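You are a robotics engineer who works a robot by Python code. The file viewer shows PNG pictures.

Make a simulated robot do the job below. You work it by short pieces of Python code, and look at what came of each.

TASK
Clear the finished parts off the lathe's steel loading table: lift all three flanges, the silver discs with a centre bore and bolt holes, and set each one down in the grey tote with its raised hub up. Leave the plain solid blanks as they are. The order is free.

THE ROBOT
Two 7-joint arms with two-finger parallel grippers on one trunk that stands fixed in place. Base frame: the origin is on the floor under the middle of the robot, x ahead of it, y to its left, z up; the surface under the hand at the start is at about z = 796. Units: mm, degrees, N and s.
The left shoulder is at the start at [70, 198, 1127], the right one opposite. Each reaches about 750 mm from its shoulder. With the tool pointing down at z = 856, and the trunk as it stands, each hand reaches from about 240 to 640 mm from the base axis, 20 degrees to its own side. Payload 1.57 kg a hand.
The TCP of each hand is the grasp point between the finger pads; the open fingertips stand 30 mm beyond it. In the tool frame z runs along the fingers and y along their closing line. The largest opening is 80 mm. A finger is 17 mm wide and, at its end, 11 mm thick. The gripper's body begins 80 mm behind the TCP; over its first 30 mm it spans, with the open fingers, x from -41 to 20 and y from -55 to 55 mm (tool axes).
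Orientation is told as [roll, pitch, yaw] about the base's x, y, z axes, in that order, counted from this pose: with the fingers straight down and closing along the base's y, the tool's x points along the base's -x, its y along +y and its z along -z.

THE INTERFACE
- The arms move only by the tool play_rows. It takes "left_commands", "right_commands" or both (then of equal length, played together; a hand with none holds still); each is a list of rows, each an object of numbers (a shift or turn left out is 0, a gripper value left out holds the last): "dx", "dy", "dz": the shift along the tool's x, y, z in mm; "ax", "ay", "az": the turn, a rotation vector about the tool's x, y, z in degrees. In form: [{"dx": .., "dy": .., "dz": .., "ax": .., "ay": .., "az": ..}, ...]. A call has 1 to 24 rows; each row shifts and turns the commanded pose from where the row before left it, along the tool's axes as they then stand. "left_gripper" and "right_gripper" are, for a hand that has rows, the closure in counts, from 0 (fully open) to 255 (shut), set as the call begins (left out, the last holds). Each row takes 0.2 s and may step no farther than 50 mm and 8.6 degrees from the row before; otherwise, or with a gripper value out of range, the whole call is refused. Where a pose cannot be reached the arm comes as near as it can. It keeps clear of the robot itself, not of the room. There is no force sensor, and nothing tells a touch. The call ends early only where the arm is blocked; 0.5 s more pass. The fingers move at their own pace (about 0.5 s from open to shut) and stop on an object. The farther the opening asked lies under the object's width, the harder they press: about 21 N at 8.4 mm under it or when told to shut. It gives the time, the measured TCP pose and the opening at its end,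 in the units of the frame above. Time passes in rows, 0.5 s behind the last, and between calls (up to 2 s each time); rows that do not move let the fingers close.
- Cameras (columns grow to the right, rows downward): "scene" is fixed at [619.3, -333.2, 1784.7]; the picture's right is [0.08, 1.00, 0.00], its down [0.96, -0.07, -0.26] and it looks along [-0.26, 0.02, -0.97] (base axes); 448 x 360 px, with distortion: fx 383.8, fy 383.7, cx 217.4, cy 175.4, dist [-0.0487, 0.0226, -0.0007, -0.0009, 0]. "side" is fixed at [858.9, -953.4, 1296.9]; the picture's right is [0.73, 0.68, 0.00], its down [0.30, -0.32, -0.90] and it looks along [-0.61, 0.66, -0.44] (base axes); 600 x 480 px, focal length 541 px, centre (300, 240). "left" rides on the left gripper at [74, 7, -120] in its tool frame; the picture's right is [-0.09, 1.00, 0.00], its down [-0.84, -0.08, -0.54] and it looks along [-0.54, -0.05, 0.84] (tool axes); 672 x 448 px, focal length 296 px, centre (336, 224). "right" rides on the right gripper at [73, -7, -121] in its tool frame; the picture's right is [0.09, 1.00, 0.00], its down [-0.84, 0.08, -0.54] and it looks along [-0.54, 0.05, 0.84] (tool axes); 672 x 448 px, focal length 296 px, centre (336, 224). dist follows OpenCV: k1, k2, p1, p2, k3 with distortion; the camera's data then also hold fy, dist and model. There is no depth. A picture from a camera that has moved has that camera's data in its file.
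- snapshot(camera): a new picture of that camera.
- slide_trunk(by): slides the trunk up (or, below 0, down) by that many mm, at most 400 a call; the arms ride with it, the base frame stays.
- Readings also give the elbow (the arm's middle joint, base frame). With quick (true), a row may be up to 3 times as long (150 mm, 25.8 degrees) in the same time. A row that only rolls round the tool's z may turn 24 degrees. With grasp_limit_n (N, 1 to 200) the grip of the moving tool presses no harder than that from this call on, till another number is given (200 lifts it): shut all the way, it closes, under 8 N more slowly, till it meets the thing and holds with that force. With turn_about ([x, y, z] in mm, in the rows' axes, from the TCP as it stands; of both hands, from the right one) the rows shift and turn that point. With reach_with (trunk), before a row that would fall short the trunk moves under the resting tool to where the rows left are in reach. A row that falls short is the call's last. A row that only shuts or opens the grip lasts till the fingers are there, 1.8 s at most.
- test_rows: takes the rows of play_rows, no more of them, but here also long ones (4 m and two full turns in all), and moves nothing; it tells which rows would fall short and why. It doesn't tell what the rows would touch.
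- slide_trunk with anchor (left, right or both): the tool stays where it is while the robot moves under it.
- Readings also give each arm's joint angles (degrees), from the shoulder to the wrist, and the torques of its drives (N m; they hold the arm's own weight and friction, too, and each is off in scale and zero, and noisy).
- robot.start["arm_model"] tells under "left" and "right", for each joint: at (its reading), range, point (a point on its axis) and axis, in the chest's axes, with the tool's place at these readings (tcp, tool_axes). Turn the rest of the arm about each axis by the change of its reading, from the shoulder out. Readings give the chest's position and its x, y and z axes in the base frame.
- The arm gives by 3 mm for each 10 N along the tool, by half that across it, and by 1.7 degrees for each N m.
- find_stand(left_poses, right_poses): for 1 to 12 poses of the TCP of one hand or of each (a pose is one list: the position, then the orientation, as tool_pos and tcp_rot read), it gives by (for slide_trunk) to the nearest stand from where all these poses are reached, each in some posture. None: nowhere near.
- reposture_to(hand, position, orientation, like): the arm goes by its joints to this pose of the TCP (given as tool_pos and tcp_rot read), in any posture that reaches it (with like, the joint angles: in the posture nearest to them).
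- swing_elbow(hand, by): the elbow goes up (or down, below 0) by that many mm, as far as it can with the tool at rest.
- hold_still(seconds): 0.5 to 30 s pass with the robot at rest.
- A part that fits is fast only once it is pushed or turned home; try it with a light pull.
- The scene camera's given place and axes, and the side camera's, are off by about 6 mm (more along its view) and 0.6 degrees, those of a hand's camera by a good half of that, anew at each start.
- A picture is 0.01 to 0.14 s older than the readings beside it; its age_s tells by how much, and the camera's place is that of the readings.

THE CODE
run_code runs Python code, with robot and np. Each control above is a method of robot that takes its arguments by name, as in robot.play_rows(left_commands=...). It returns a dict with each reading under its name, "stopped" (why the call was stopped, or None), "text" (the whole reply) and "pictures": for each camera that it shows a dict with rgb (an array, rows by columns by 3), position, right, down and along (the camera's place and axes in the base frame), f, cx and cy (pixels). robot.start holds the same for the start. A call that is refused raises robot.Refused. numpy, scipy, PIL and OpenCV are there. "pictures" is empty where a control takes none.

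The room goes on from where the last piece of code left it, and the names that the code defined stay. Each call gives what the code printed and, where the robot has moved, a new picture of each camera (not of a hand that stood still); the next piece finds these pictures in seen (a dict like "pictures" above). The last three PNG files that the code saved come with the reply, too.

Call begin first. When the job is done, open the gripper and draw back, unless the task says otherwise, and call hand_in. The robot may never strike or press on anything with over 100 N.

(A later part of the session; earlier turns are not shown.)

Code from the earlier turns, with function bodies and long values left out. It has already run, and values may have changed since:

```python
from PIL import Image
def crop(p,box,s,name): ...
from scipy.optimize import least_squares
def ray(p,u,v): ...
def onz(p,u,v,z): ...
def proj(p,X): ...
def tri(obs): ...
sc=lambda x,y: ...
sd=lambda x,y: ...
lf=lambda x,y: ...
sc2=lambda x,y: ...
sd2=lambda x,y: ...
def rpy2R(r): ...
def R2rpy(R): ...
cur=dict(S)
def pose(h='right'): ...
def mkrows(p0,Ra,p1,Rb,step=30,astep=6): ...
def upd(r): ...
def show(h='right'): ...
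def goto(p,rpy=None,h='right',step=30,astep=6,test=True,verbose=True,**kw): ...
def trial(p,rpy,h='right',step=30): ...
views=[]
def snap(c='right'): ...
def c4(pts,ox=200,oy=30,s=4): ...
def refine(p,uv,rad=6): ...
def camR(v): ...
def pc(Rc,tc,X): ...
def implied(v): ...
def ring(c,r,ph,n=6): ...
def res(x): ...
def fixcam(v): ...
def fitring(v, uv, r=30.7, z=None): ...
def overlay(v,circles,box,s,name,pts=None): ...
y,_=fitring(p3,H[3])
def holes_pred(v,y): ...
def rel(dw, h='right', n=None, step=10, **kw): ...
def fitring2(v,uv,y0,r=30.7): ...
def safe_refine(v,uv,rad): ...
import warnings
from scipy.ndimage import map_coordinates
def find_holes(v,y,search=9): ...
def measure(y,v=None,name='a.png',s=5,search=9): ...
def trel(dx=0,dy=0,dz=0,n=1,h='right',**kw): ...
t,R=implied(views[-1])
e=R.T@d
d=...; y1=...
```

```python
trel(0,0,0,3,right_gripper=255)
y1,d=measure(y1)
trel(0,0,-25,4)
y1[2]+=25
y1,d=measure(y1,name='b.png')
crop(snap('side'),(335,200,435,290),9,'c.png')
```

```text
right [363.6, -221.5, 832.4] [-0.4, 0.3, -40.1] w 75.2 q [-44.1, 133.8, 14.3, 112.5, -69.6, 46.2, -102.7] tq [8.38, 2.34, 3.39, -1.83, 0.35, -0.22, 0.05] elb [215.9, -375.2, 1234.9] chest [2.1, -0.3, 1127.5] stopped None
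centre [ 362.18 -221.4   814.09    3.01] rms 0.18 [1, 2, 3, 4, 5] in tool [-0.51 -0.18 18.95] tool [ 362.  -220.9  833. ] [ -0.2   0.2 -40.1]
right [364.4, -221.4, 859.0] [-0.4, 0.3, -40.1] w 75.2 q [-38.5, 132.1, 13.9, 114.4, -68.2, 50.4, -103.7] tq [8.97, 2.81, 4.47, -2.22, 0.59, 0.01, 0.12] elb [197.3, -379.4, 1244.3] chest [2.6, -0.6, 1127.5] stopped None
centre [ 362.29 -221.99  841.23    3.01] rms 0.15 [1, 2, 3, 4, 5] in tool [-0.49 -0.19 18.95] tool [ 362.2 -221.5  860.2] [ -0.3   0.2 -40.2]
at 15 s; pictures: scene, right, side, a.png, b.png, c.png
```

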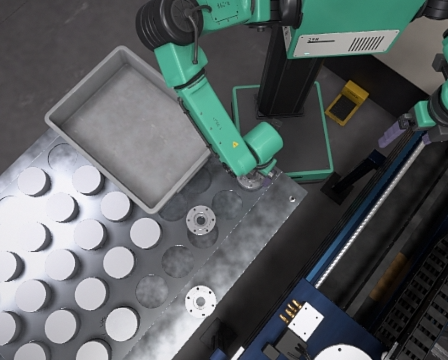

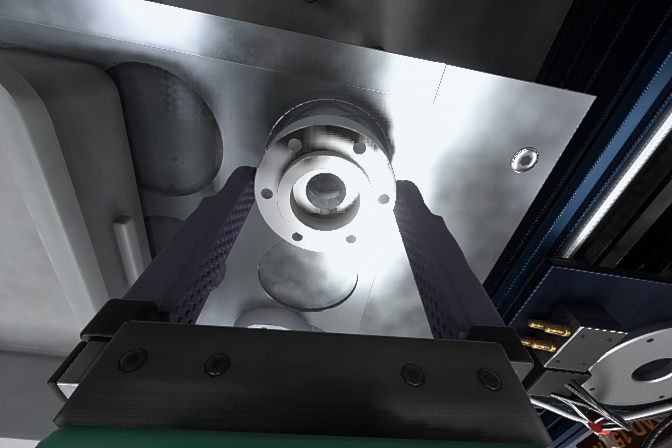

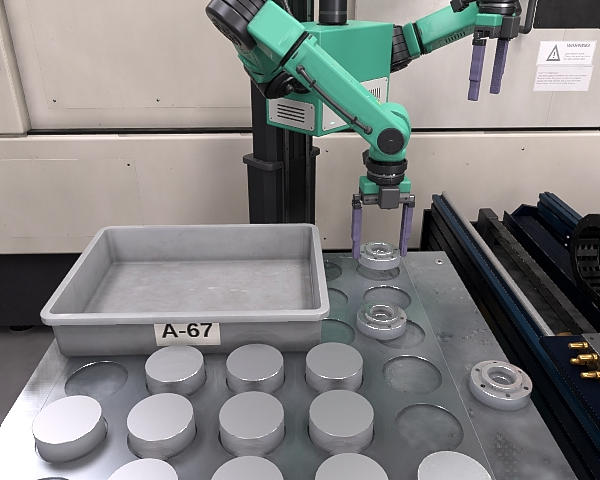

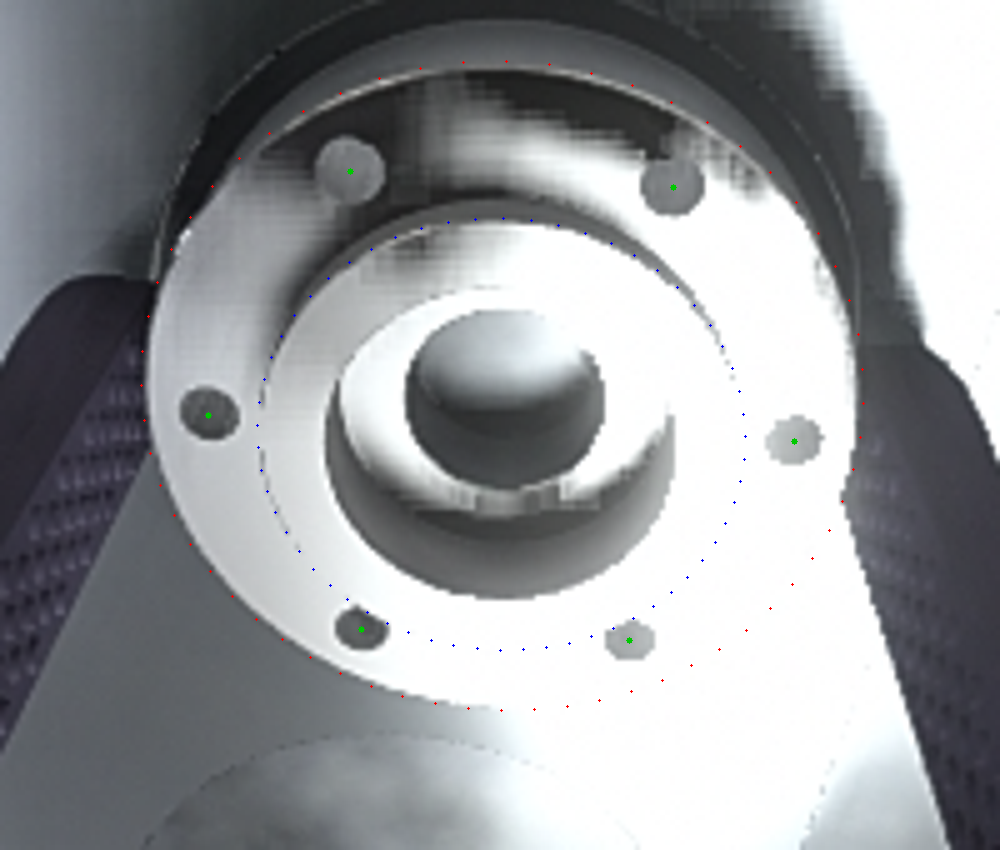

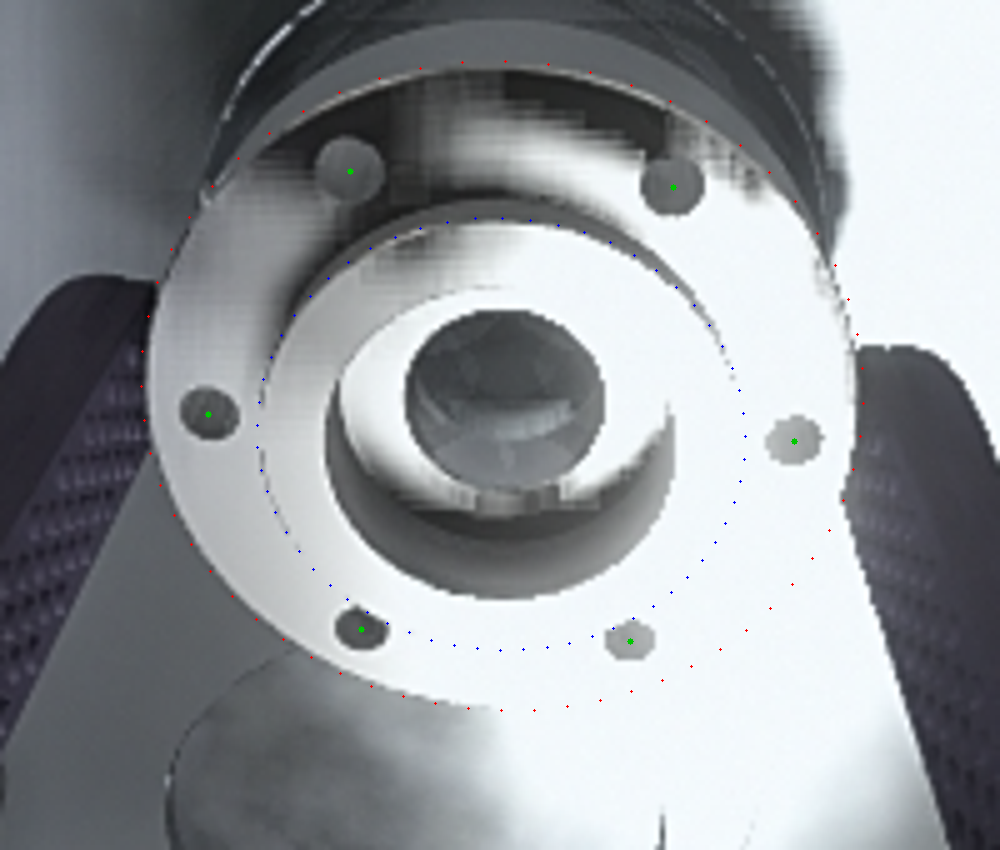

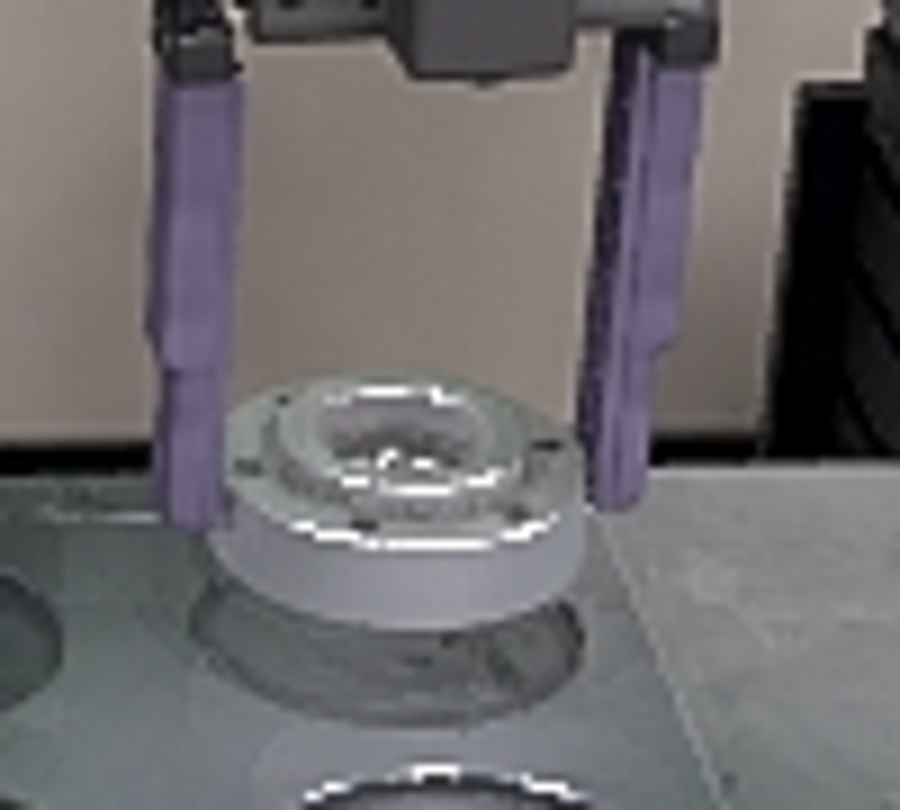

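```python
goto([363,-222,975],[0,0,-40],step=20)
trial([227,-480,975],[0,0,-45])
goto([227,-480,975],[0,0,-45],step=20); q1=snap()
trial([145,-545,975],[0,0,-45])
goto([145,-545,975],[0,0,-45],step=20); q2=snap()
Image.fromarray(q1['rgb']).resize((1344,896),Image.BICUBIC).save('a.png')
Image.fromarray(q2['rgb']).resize((1344,896),Image.BICUBIC).save('b.png')
```

```text
right [362.4, -222.9, 973.8] [0.1, -0.2, -40.1] w 75.2 q [-17.8, 127.5, 15.3, 116.0, -59.7, 69.9, -108.3] tq [8.1, 3.64, 4.89, -3.51, 0.71, -0.08, 0.09] elb [145.7, -391.8, 1269.4] chest [2.2, -0.6, 1127.5] stopped None
every row is in reach
right [227.6, -479.7, 976.2] [0.1, 0.0, -44.7] w 75.2 q [51.5, 134.4, -65.2, 107.2, -66.2, 78.3, -159.1] tq [0.43, 6.02, 6.1, -2.99, 0.86, -0.09, 0.12] elb [-42.8, -394.2, 1230.7] chest [1.3, -0.8, 1125.6] stopped None
right hand would fall short: row 4 (row 4: joint 7 at its end (1 is at the shoulder); short by 6.0 mm and 0.0 degrees; another posture of the arm reaches the last pose; with reach_with the robot looks for a place from which the rows are in reach)
right [150.5, -540.3, 975.7] [-0.1, -0.3, -45.1] w 75.2 q [97.5, 135.5, -81.0, 98.8, -93.4, 104.6, -172.4] tq [-2.04, -1.07, 6.9, -0.31, 0.86, -0.04, 0.14] elb [-87.6, -393.3, 1115.0] chest [0.6, -0.9, 1131.0] stopped None
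at 23 s; pictures: scene, right, side, a.png, b.png
```

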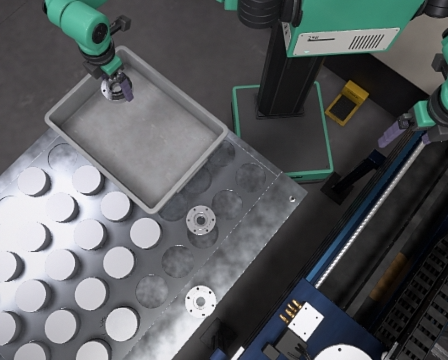

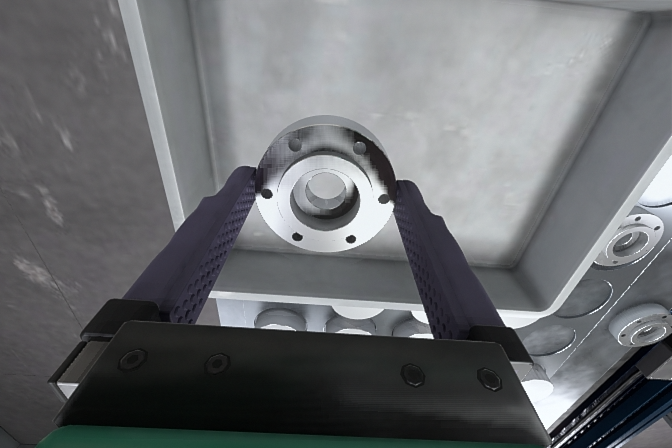

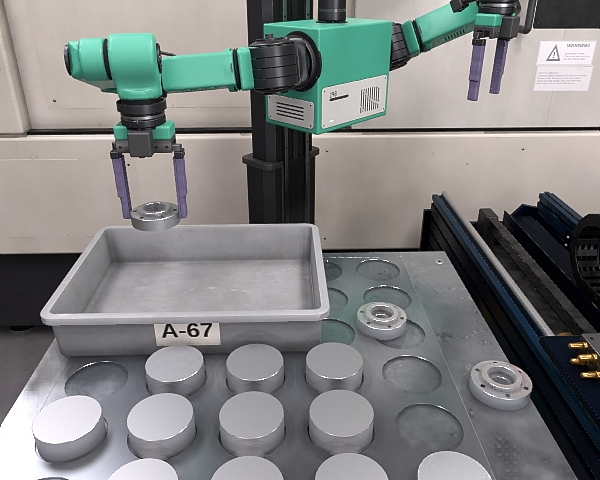

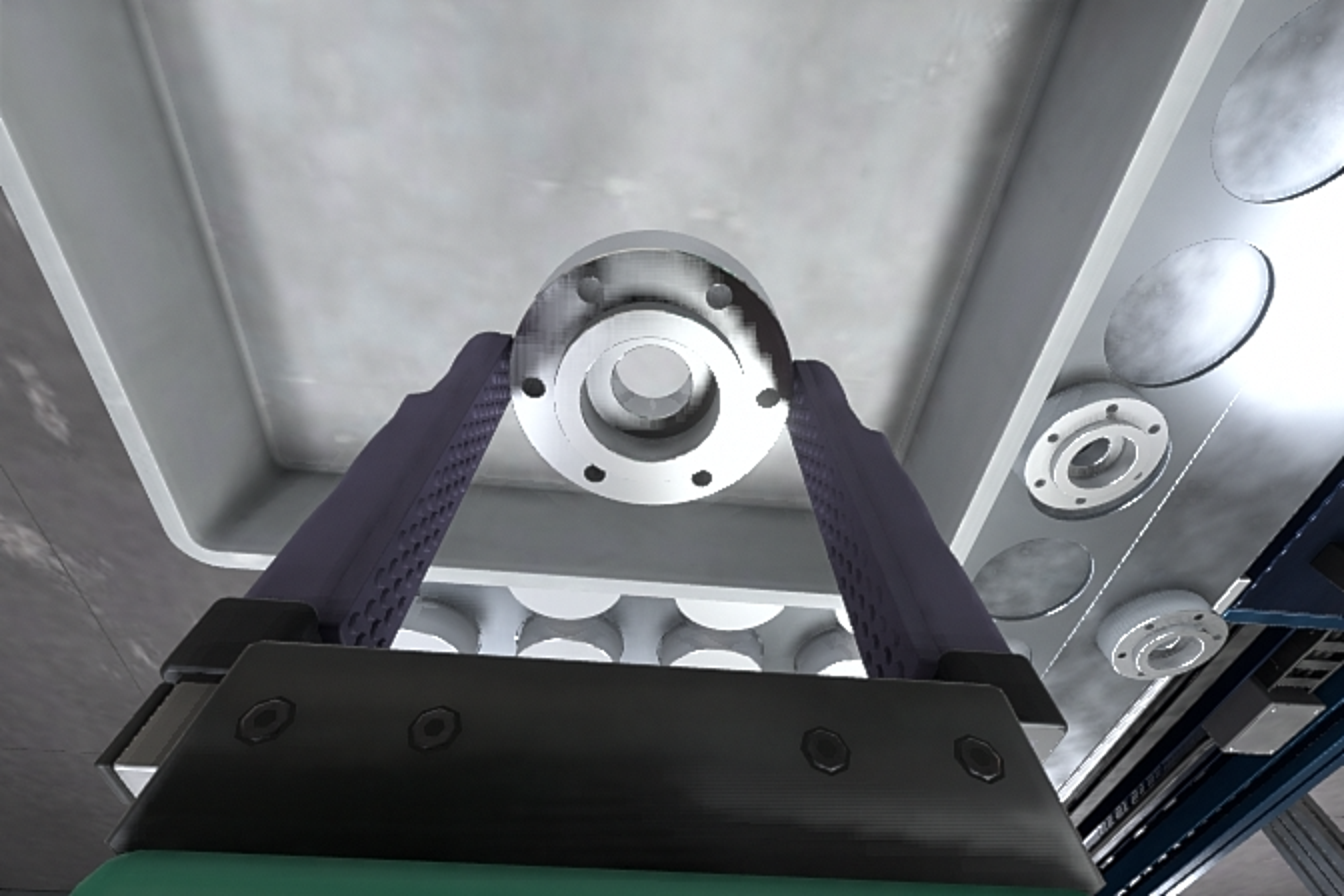

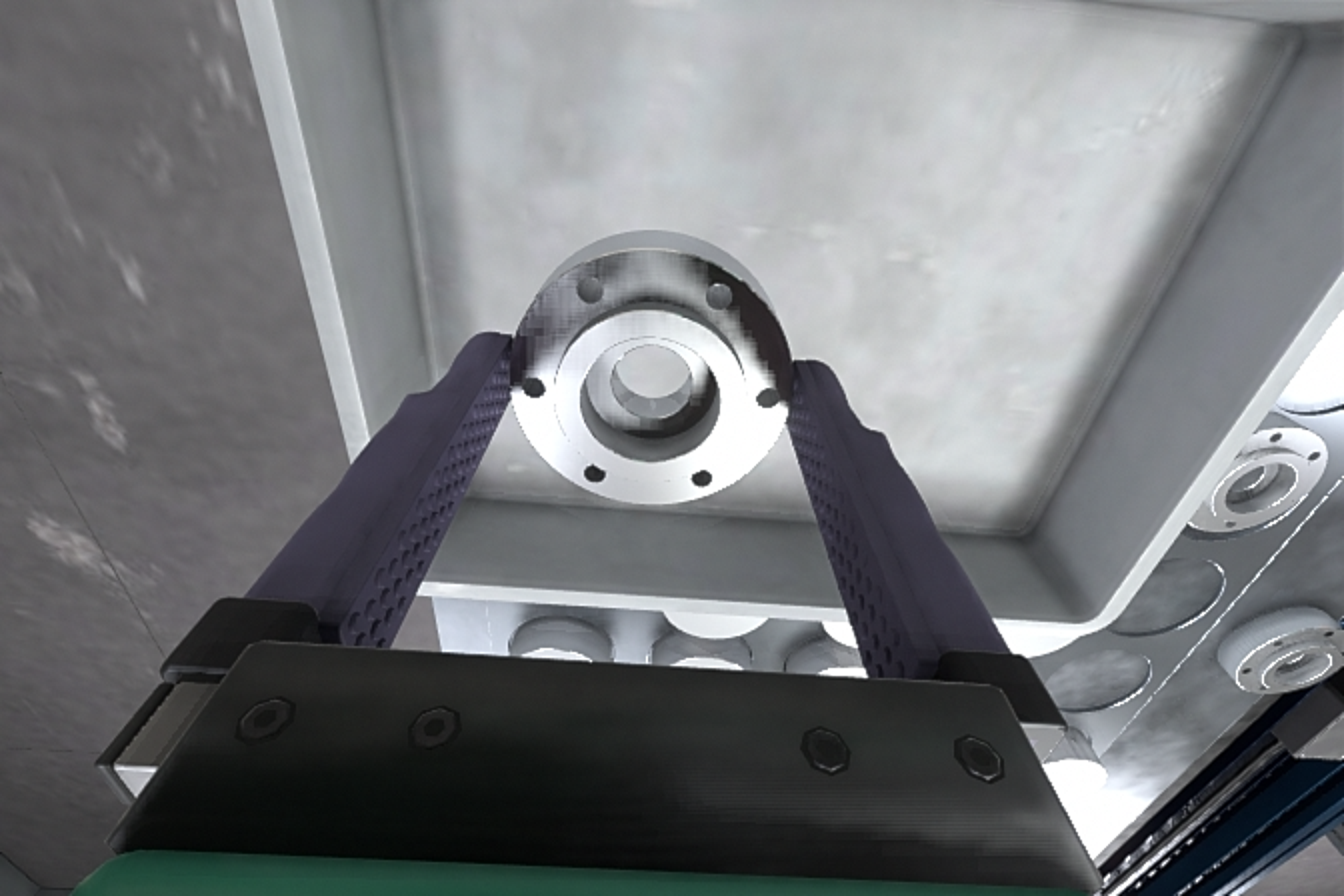

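```python
c1,c2=fixcam(q1),fixcam(q2)
h2=lambda x,y:(x/2-.5,y/2-.5)
for a,b in [((620,186),(822,231)),((703,214),(899,256)),((545,184),(750,232)),((344,439),(515,468)),((933,72),(1143,124))]:
    print(tri([(c1,*h2(*a)),(c2,*h2(*b))]))
from scipy.ndimage import gaussian_filter
def hp(v): 
    g=v['rgb'].astype(float).mean(2); return gaussian_filter(g,1)-gaussian_filter(g,6)
g1,g2=hp(q1),hp(q2)
uu,vv=np.meshgrid(np.arange(230,450,2),np.arange(10,108,2)); 
D=np.array([ray(c1,u,v)[1] for u,v in zip(uu.ravel(),vv.ravel())]); a=g1[vv.ravel(),uu.ravel()]
def score(z,dx=0,dy=0):
    X=c1['position']+D*((z-c1['position'][2])/D[:,2])[:,None]; q=proj(c2,X+[dx,dy,0])
    b=map_coordinates(g2,[q[:,1],q[:,0]],order=1); m=~((q[:,1]>108)&(q[:,0]<405)); return np.corrcoef(a[m],b[m])[0,1]
for z in range(785,822,3): print(z,round(max(score(z,s*.7,-s*.7) for s in np.arange(-3,3.1,.5)),3),end='; ')
print()
for n,cc,q in [('floorD',c1,(280,468)),('floorC',c2,(1022,534)),('floorB',c2,(1292,38)),('leftedge',c2,(383,0)),('leftedge',c2,(430,350))]:
    print(n,onz(cc,*h2(*q),803))
for n,cc,q in [('rimD',c1,(195,548)),('rimC',c2,(1095,622))]:
    print(n,onz(cc,*h2(*q),880))
```

```text
(array([ 195.14054389, -478.59092783,  798.38386344]), [array([-0.2,  0.9]), array([ 0.3, -0.9])])
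(array([ 228.68233005, -455.93741542,  800.58595838]), [array([-0.2,  0.7]), array([ 0.2, -0.7])])
(array([ 172.93193323, -505.21917611,  798.87481942]), [array([-0.2,  1.5]), array([ 0.4, -1.4])])
(array([ 195.39345288, -696.9606125 ,  798.37840403]), [array([-0.2,  0.8]), array([ 0.2, -0.8])])
(array([ 244.51388942, -347.02061451,  802.04626968]), [array([-0.4,  1. ]), array([ 0.6, -0.9])])
785 0.33; 788 0.458; 791 0.593; 794 0.727; 797 0.83; 800 0.877; 803 0.857; 806 0.768; 809 0.628; 812 0.468; 815 0.314; 818 0.186; 821 0.088; 
floorD [ 182.37347369 -738.80446303  803.        ]
floorC [ 440.74676131 -479.5810708   803.        ]
floorB [ 250.81728493 -292.15204971  803.        ]
leftedge [   8.8436191  -566.30955616  803.        ]
leftedge [ 113.86047859 -672.20094075  803.        ]
rimD [ 179.64019867 -731.71827932  880.        ]
rimC [ 436.20894393 -476.60503233  880.        ]
at 23 s; pictures: none, as the robot has not moved
```

```python
def safe_goto(p,rpy,h='right',step=20,astep=6,**kw):
    p0,Ra=pose(h)
    rows=mkrows(p0,Ra,np.array(p,float),rpy2R(rpy),step,astep)
    trows=rows if len(rows)<=24 else mkrows(p0,Ra,np.array(p,float),rpy2R(rpy),45,8)
    tx=robot.test_rows(**{h+'_commands':trows})['text']
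    if 'every row is in reach' not in tx: raise RuntimeError(tx)
    return goto(p,rpy,h,step,astep,**kw)
safe_goto([150,-540,975],[0,0,-80])
safe_goto([135,-552,940],[0,0,-80])
safe_goto([135,-552,852],[0,0,-80],step=15)
v=snap()
crop(snap('side'),(60,150,260,340),5,'c.png')
```

```text
right [148.9, -540.4, 974.1] [-0.1, 0.4, -80.0] w 75.2 q [93.2, 135.9, -81.2, 98.6, -90.6, 101.5, -137.4] tq [-1.9, -0.85, 7.05, -1.01, 0.77, 0.04, 0.16] elb [-90.4, -391.3, 1129.7] chest [1.2, -2.0, 1135.2] stopped None
right [135.5, -552.5, 939.7] [0.1, -0.3, -80.1] w 75.2 q [93.9, 138.4, -86.1, 97.5, -92.1, 96.4, -141.0] tq [-2.19, -1.33, 6.91, -0.73, 0.84, -0.14, 0.07] elb [-98.9, -386.8, 1118.3] chest [1.0, -2.2, 1128.0] stopped None
right [136.4, -550.4, 852.5] [-0.1, 0.0, -80.1] w 75.2 q [99.4, 138.8, -102.8, 96.1, -97.9, 84.2, -141.4] tq [-2.52, -1.46, 7.13, 0.35, 0.92, 0.02, 0.14] elb [-97.1, -383.3, 1097.1] chest [1.0, -1.4, 1129.7] stopped None
at 27 s; pictures: scene, right, side, c.png
```

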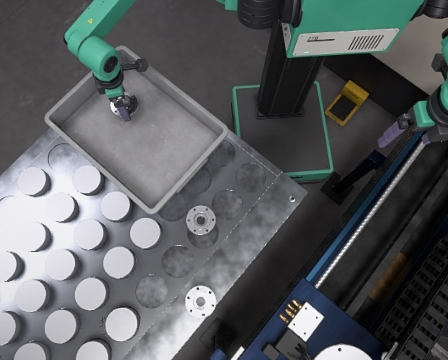

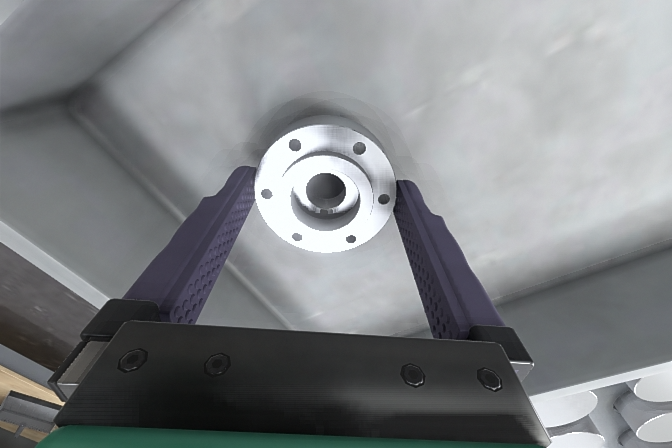

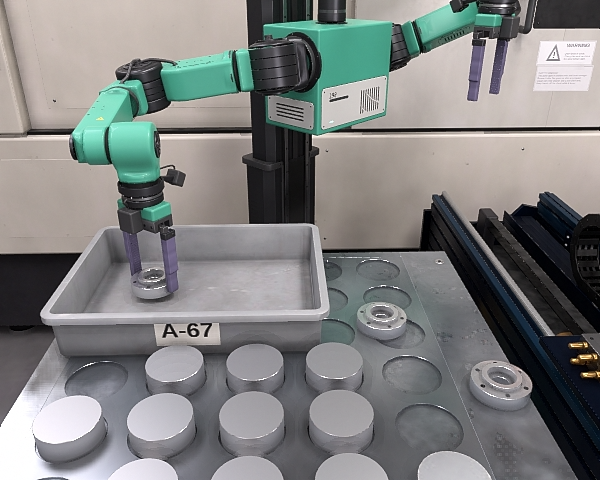

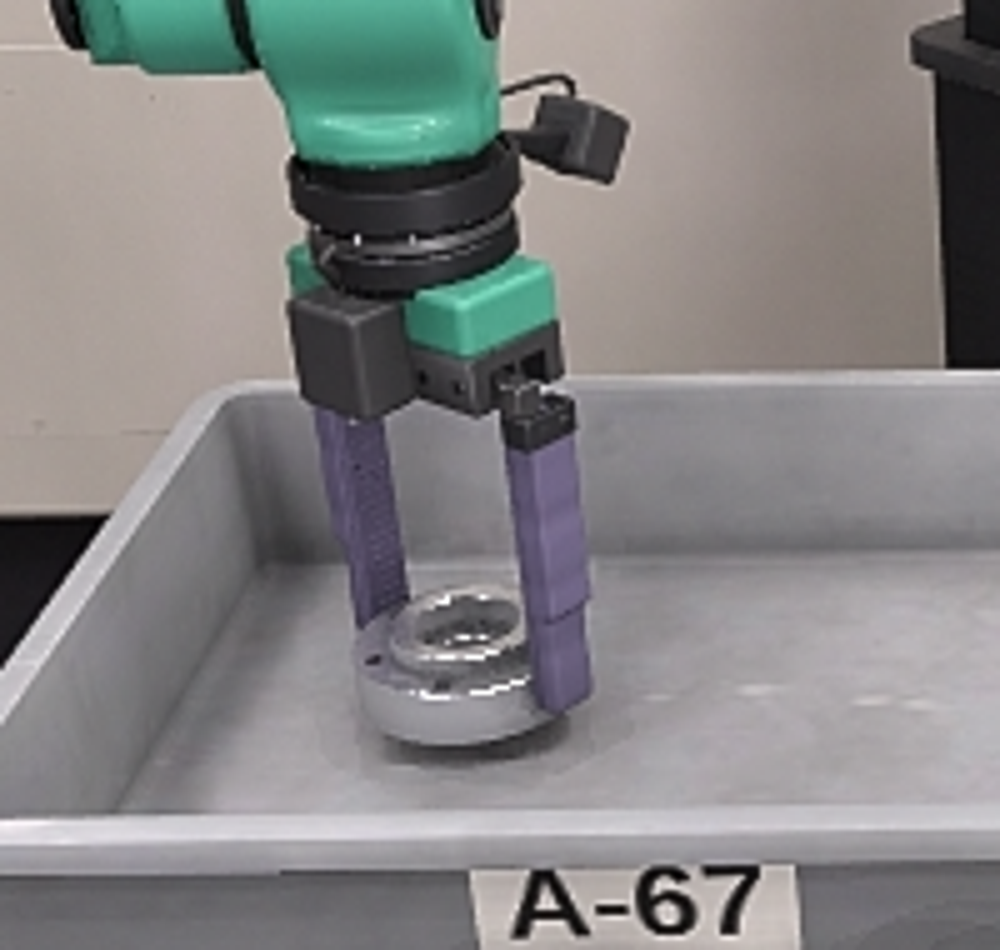

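```python
def lower(n,st=2):
    for i in range(n):
        t,R=pose(); d=R.T@np.array([0,0,-st]); 
        r=robot.play_rows(right_commands=[dict(dx=float(d[0]),dy=float(d[1]),dz=float(d[2]))]); upd(r)
        v=snap(); print(cur['right_tool_pos'],round(implied(v)[0][2],1),cur['right_tcp_rot'],cur['right_joint torques'],cur['stopped'])
lower(1,6); lower(4,2)
crop(snap('side'),(110,240,200,320),10,'c.png')
```

```text
[136.1, -551.3, 846.3] 846.0 [-0.2, 0.1, -80.1] [-2.28, -1.42, 7.21, 0.33, 0.82, -0.06, 0.16] None
[136.2, -550.5, 844.5] 844.8 [-0.1, 0.0, -80.1] [-2.05, -1.69, 7.15, 0.08, 0.9, -0.02, 0.08] None
[135.4, -551.1, 842.4] 841.5 [-0.1, 0.0, -80.1] [-1.82, -2.02, 6.51, -0.03, 0.82, -0.13, 0.11] None
[135.6, -551.0, 841.2] 842.0 [-0.2, 0.0, -80.1] [-2.6, -1.92, 5.2, -0.05, 0.8, -0.06, 0.18] None
[135.6, -550.8, 841.2] 841.8 [-0.2, -0.1, -80.1] [-2.64, -1.92, 3.51, 0.06, 0.71, 0.18, 0.17] None
at 30 s; pictures: scene, right, side, c.png
```

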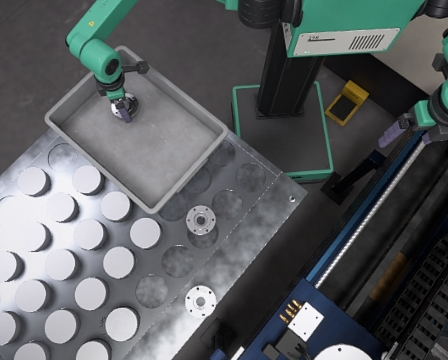

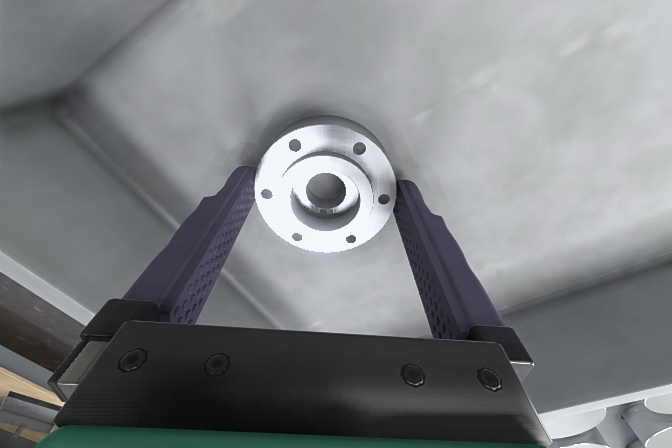

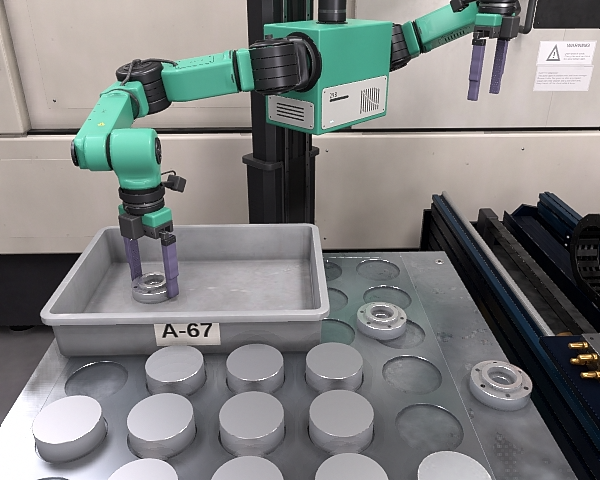

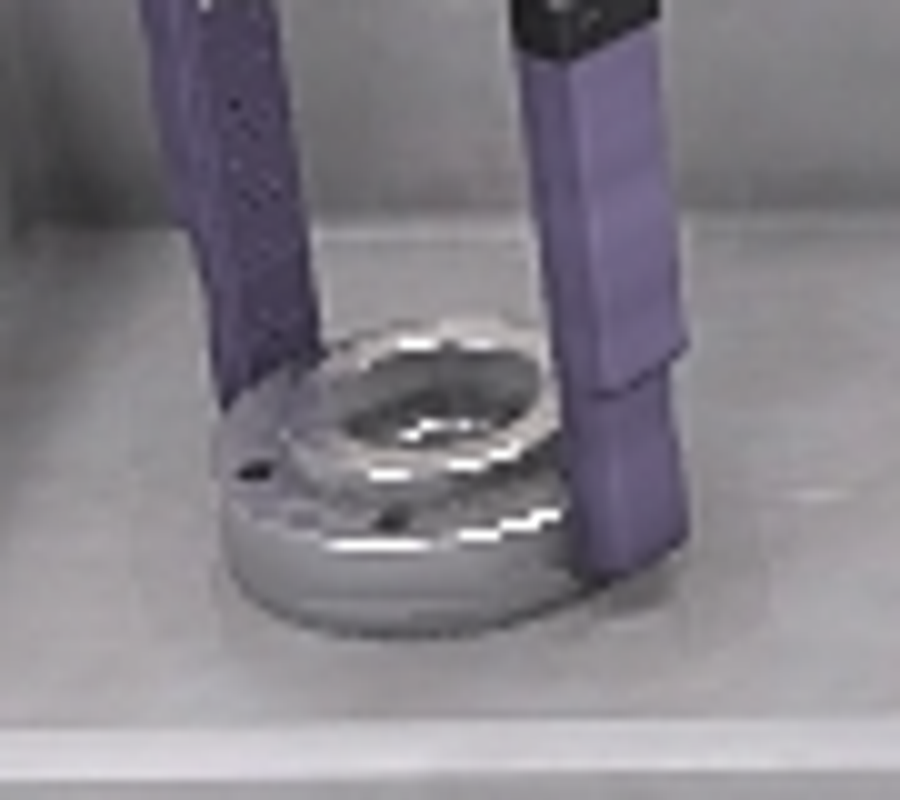

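```python
trel(0,0,-2.5,1)
trel(0,0,0,3,right_gripper=0)
trel(0,0,-20,4)
v=snap(); Image.fromarray(v['rgb']).save('a.png')
safe_goto([136,-551,975],[0,0,-80],step=25)
```

```text
right [135.6, -550.9, 841.2] [-0.2, -0.1, -80.1] w 75.2 q [99.5, 138.3, -104.8, 95.2, -98.0, 82.3, -141.6] tq [-2.72, -1.33, 6.41, 0.0, 0.63, -0.17, 0.12] elb [-96.3, -384.9, 1092.6] chest [1.4, -0.1, 1130.4] stopped None
right [135.3, -549.9, 840.9] [-0.4, 0.1, -80.1] w 80.0 q [99.4, 138.4, -104.9, 95.3, -98.1, 82.3, -141.4] tq [-2.13, -1.93, 6.29, -0.14, 0.76, -0.05, 0.1] elb [-94.9, -380.5, 1092.9] chest [0.3, -0.7, 1129.2] stopped None
right [134.3, -551.2, 860.9] [-0.3, 0.1, -80.1] w 80.0 q [97.7, 138.6, -101.1, 96.2, -96.6, 84.8, -141.4] tq [-2.6, -1.66, 6.51, -0.03, 0.81, 0.01, 0.11] elb [-99.3, -382.5, 1101.8] chest [0.3, -0.7, 1129.2] stopped None
right [137.3, -550.0, 973.9] [0.3, -0.1, -80.1] w 80.0 q [93.5, 137.5, -80.8, 96.7, -91.1, 101.5, -141.0] tq [-2.41, -0.32, 6.36, -0.31, 0.74, -0.05, 0.16] elb [-97.1, -388.0, 1124.0] chest [1.2, -3.0, 1132.6] stopped None
at 34 s; pictures: scene, right, side, a.png
```

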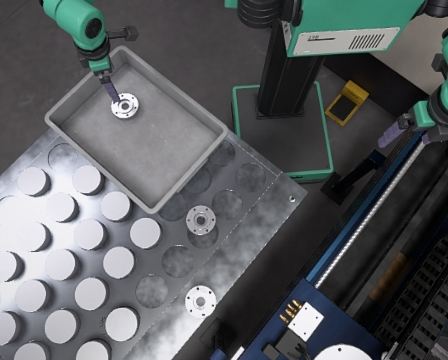

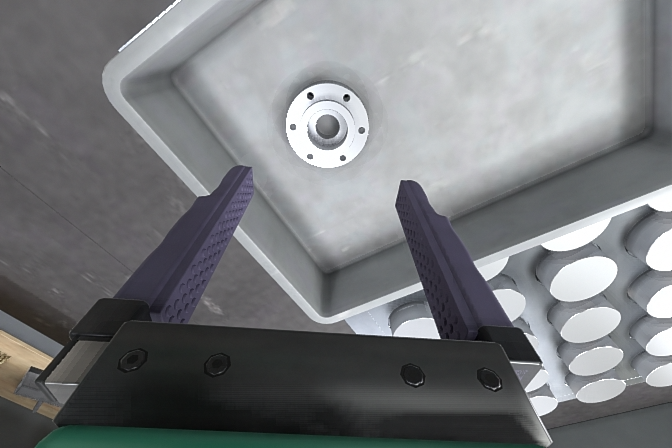

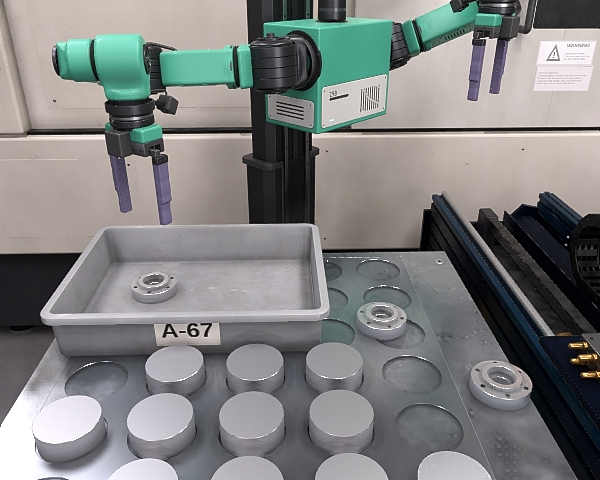

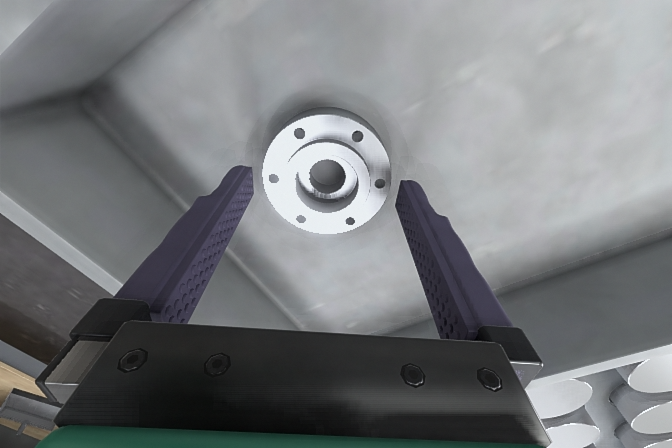

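```python
safe_goto([250,-480,975],[0,0,-60],step=30)
safe_goto([467,-360,975],[0,0,-45],step=30)
safe_goto([467,-360,890],[0,0,-45],step=25)
v=snap(); crop(v,(200,30,460,260),4,'a.png')
```

```text
right [249.9, -480.0, 976.1] [0.0, 0.0, -60.1] w 80.0 q [88.7, 119.6, -78.6, 103.1, -87.0, 99.9, -136.1] tq [0.91, 0.45, 6.29, -0.94, 0.74, -0.08, 0.15] elb [-28.9, -431.3, 1139.5] chest [1.0, -1.9, 1128.7] stopped None
right [466.3, -360.9, 975.0] [0.2, 0.1, -44.8] w 80.0 q [85.5, 67.9, -72.6, 74.9, -95.0, 102.1, -129.0] tq [9.24, 0.79, 6.28, 0.04, 0.79, -0.14, 0.13] elb [186.9, -420.8, 1129.3] chest [2.9, -1.8, 1129.0] stopped None
right [466.6, -359.8, 888.8] [-0.3, 0.0, -44.8] w 80.0 q [75.5, 68.5, -75.6, 75.8, -95.7, 89.5, -128.4] tq [10.17, 1.98, 6.56, 0.01, 0.8, 0.03, 0.13] elb [187.4, -420.7, 1107.4] chest [2.8, -1.5, 1128.5] stopped None
at 39 s; pictures: scene, right, side, a.png
```

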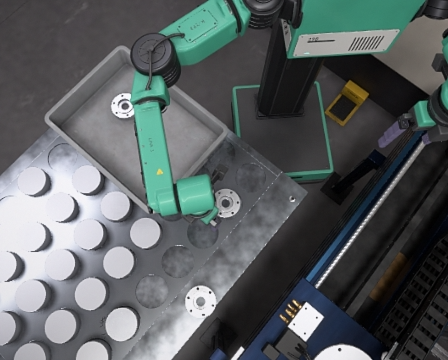

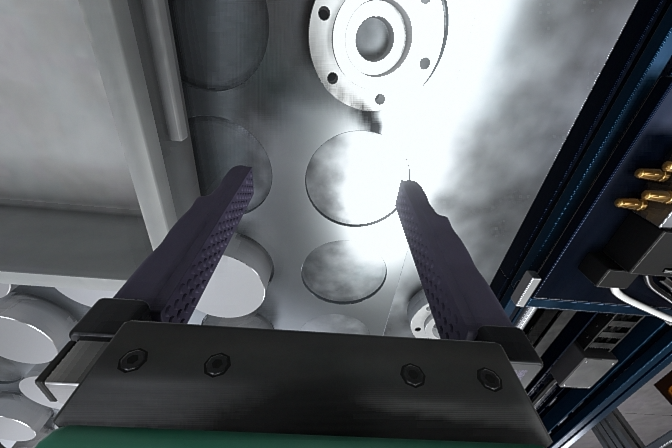

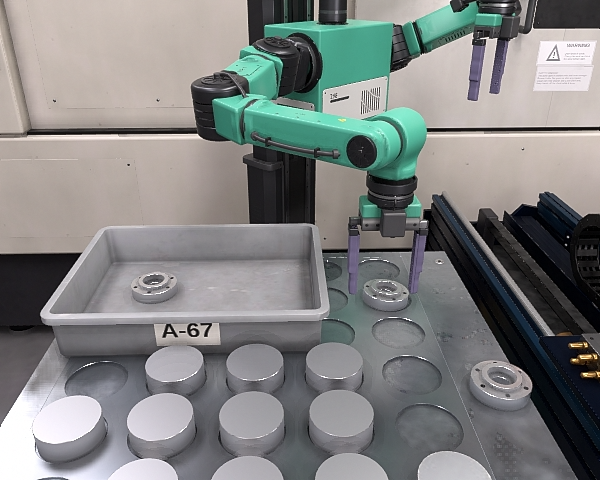

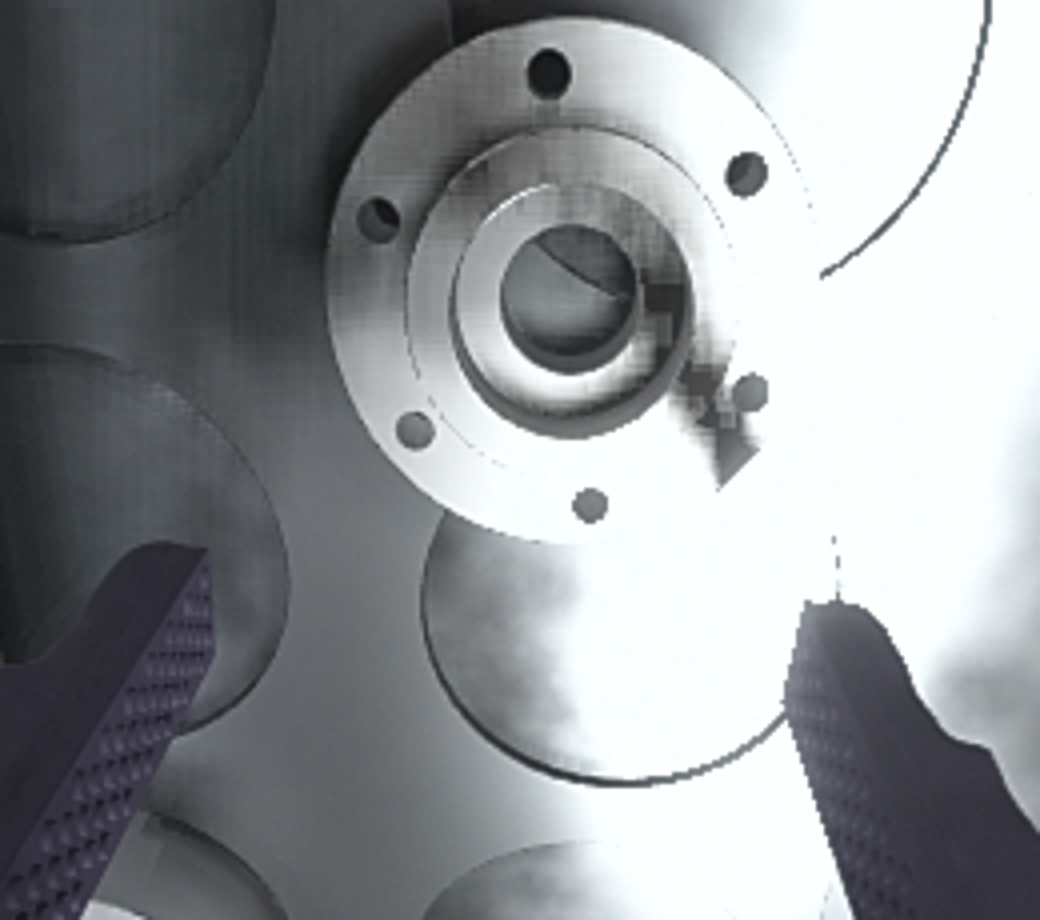

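```python
va=dict(seen['right'],tcp=pose()); sa=seen['scene']
upd(robot.hold_still(seconds=2)); show()
vb=snap(); sb=snap('scene'); sd_b=snap('side')
print(np.abs(va['rgb'].astype(int)-vb['rgb']).mean())
print(onz(fixcam(vb),376,36,820))
crop(vb,(260,0,500,200),4,'a.png'); crop(sd_b,(320,230,560,430),5,'b.png')
```

```text
right [466.9, -359.7, 889.0] [-0.2, 0.0, -44.8] w 80.0 q [75.5, 68.5, -75.6, 75.9, -95.6, 89.6, -128.4] tq [9.61, 1.8, 6.39, -0.13, 0.77, -0.06, 0.12] elb [187.4, -420.7, 1107.4] chest [2.7, -1.4, 1128.5] stopped None
2.1233347505668934
[ 428.08120788 -294.72112634  820.        ]
at 41 s; pictures: scene, side, a.png, b.png
```

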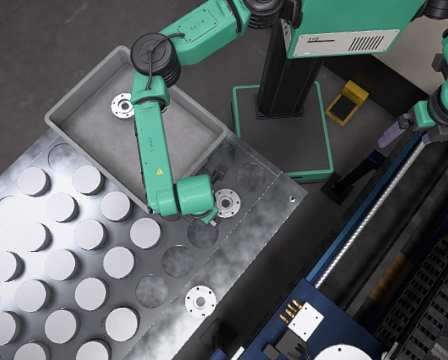

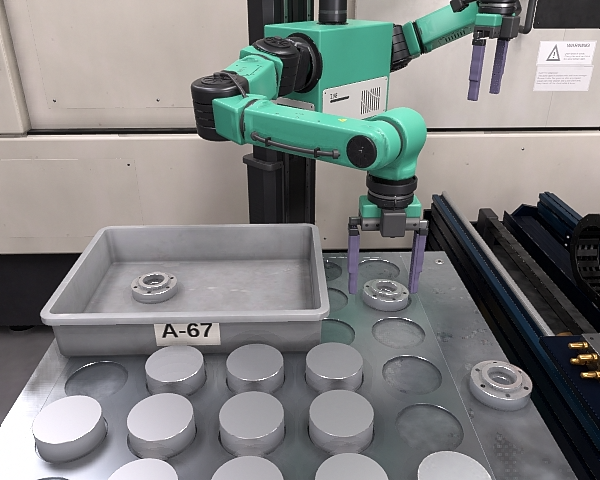

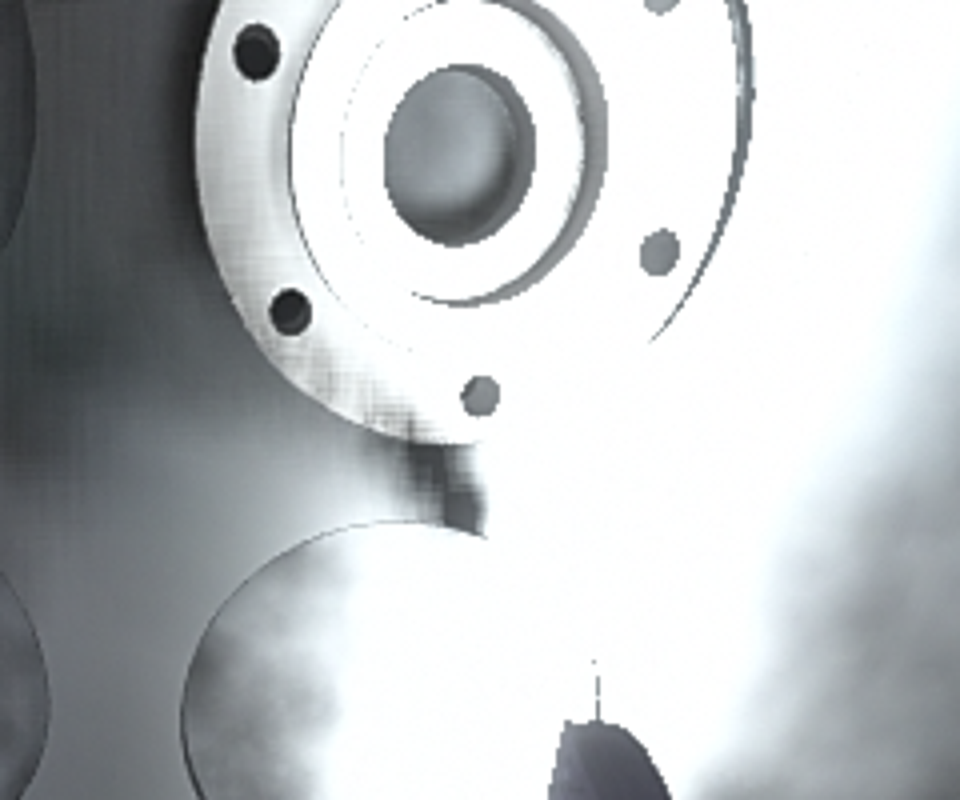

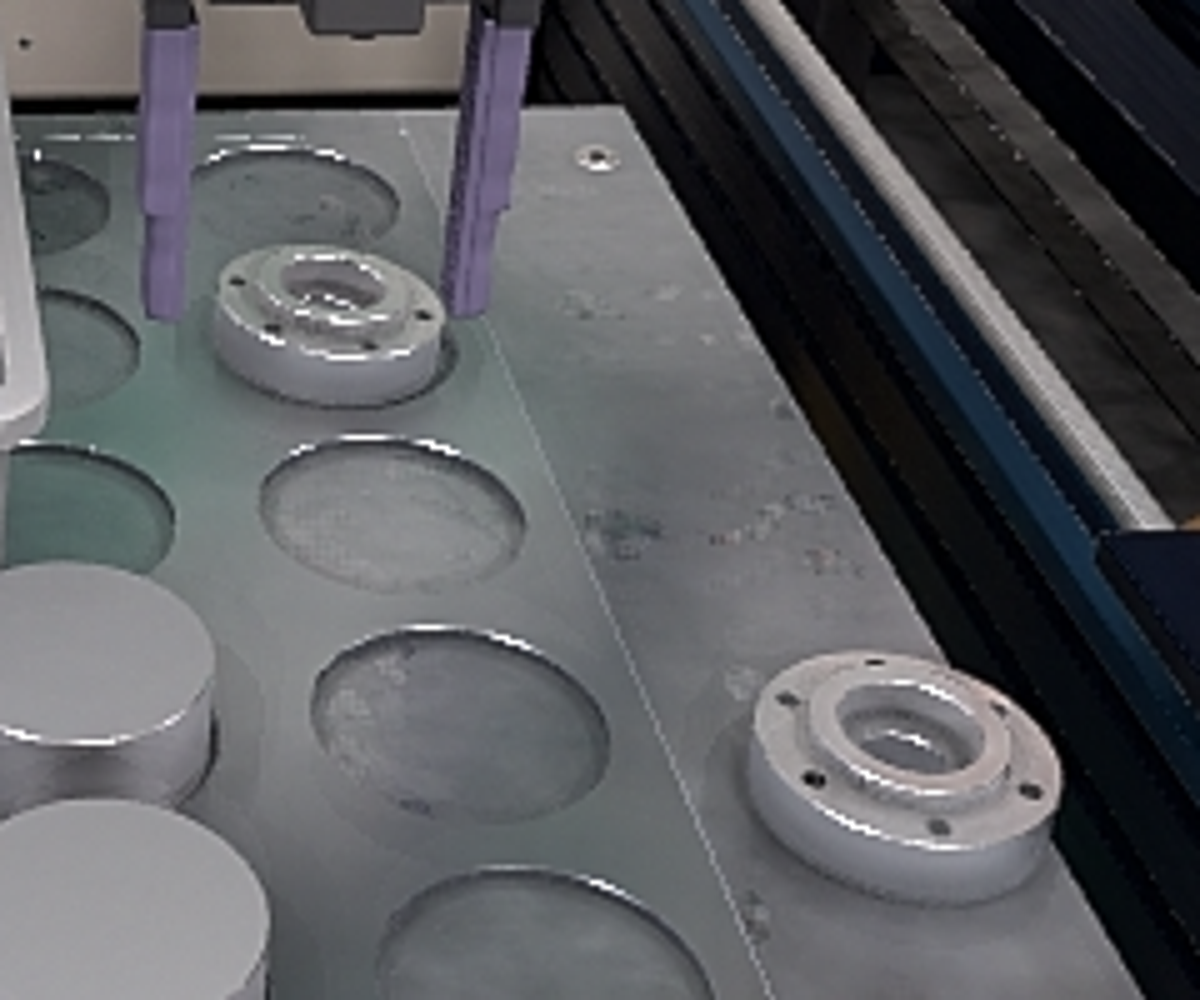

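```python
safe_goto([428,-294,890],[0,0,-45],step=20)
v=snap(); crop(v,(200,30,460,260),4,'a.png')
```

```text
right [427.8, -293.3, 890.1] [0.1, -0.1, -45.3] w 80.0 q [73.6, 71.9, -75.2, 94.5, -95.2, 89.3, -112.7] tq [8.39, 1.22, 6.45, -0.43, 0.87, -0.06, 0.06] elb [169.5, -426.6, 1104.4] chest [2.7, -1.4, 1128.5] stopped None
at 43 s; pictures: scene, right, side, a.png
```

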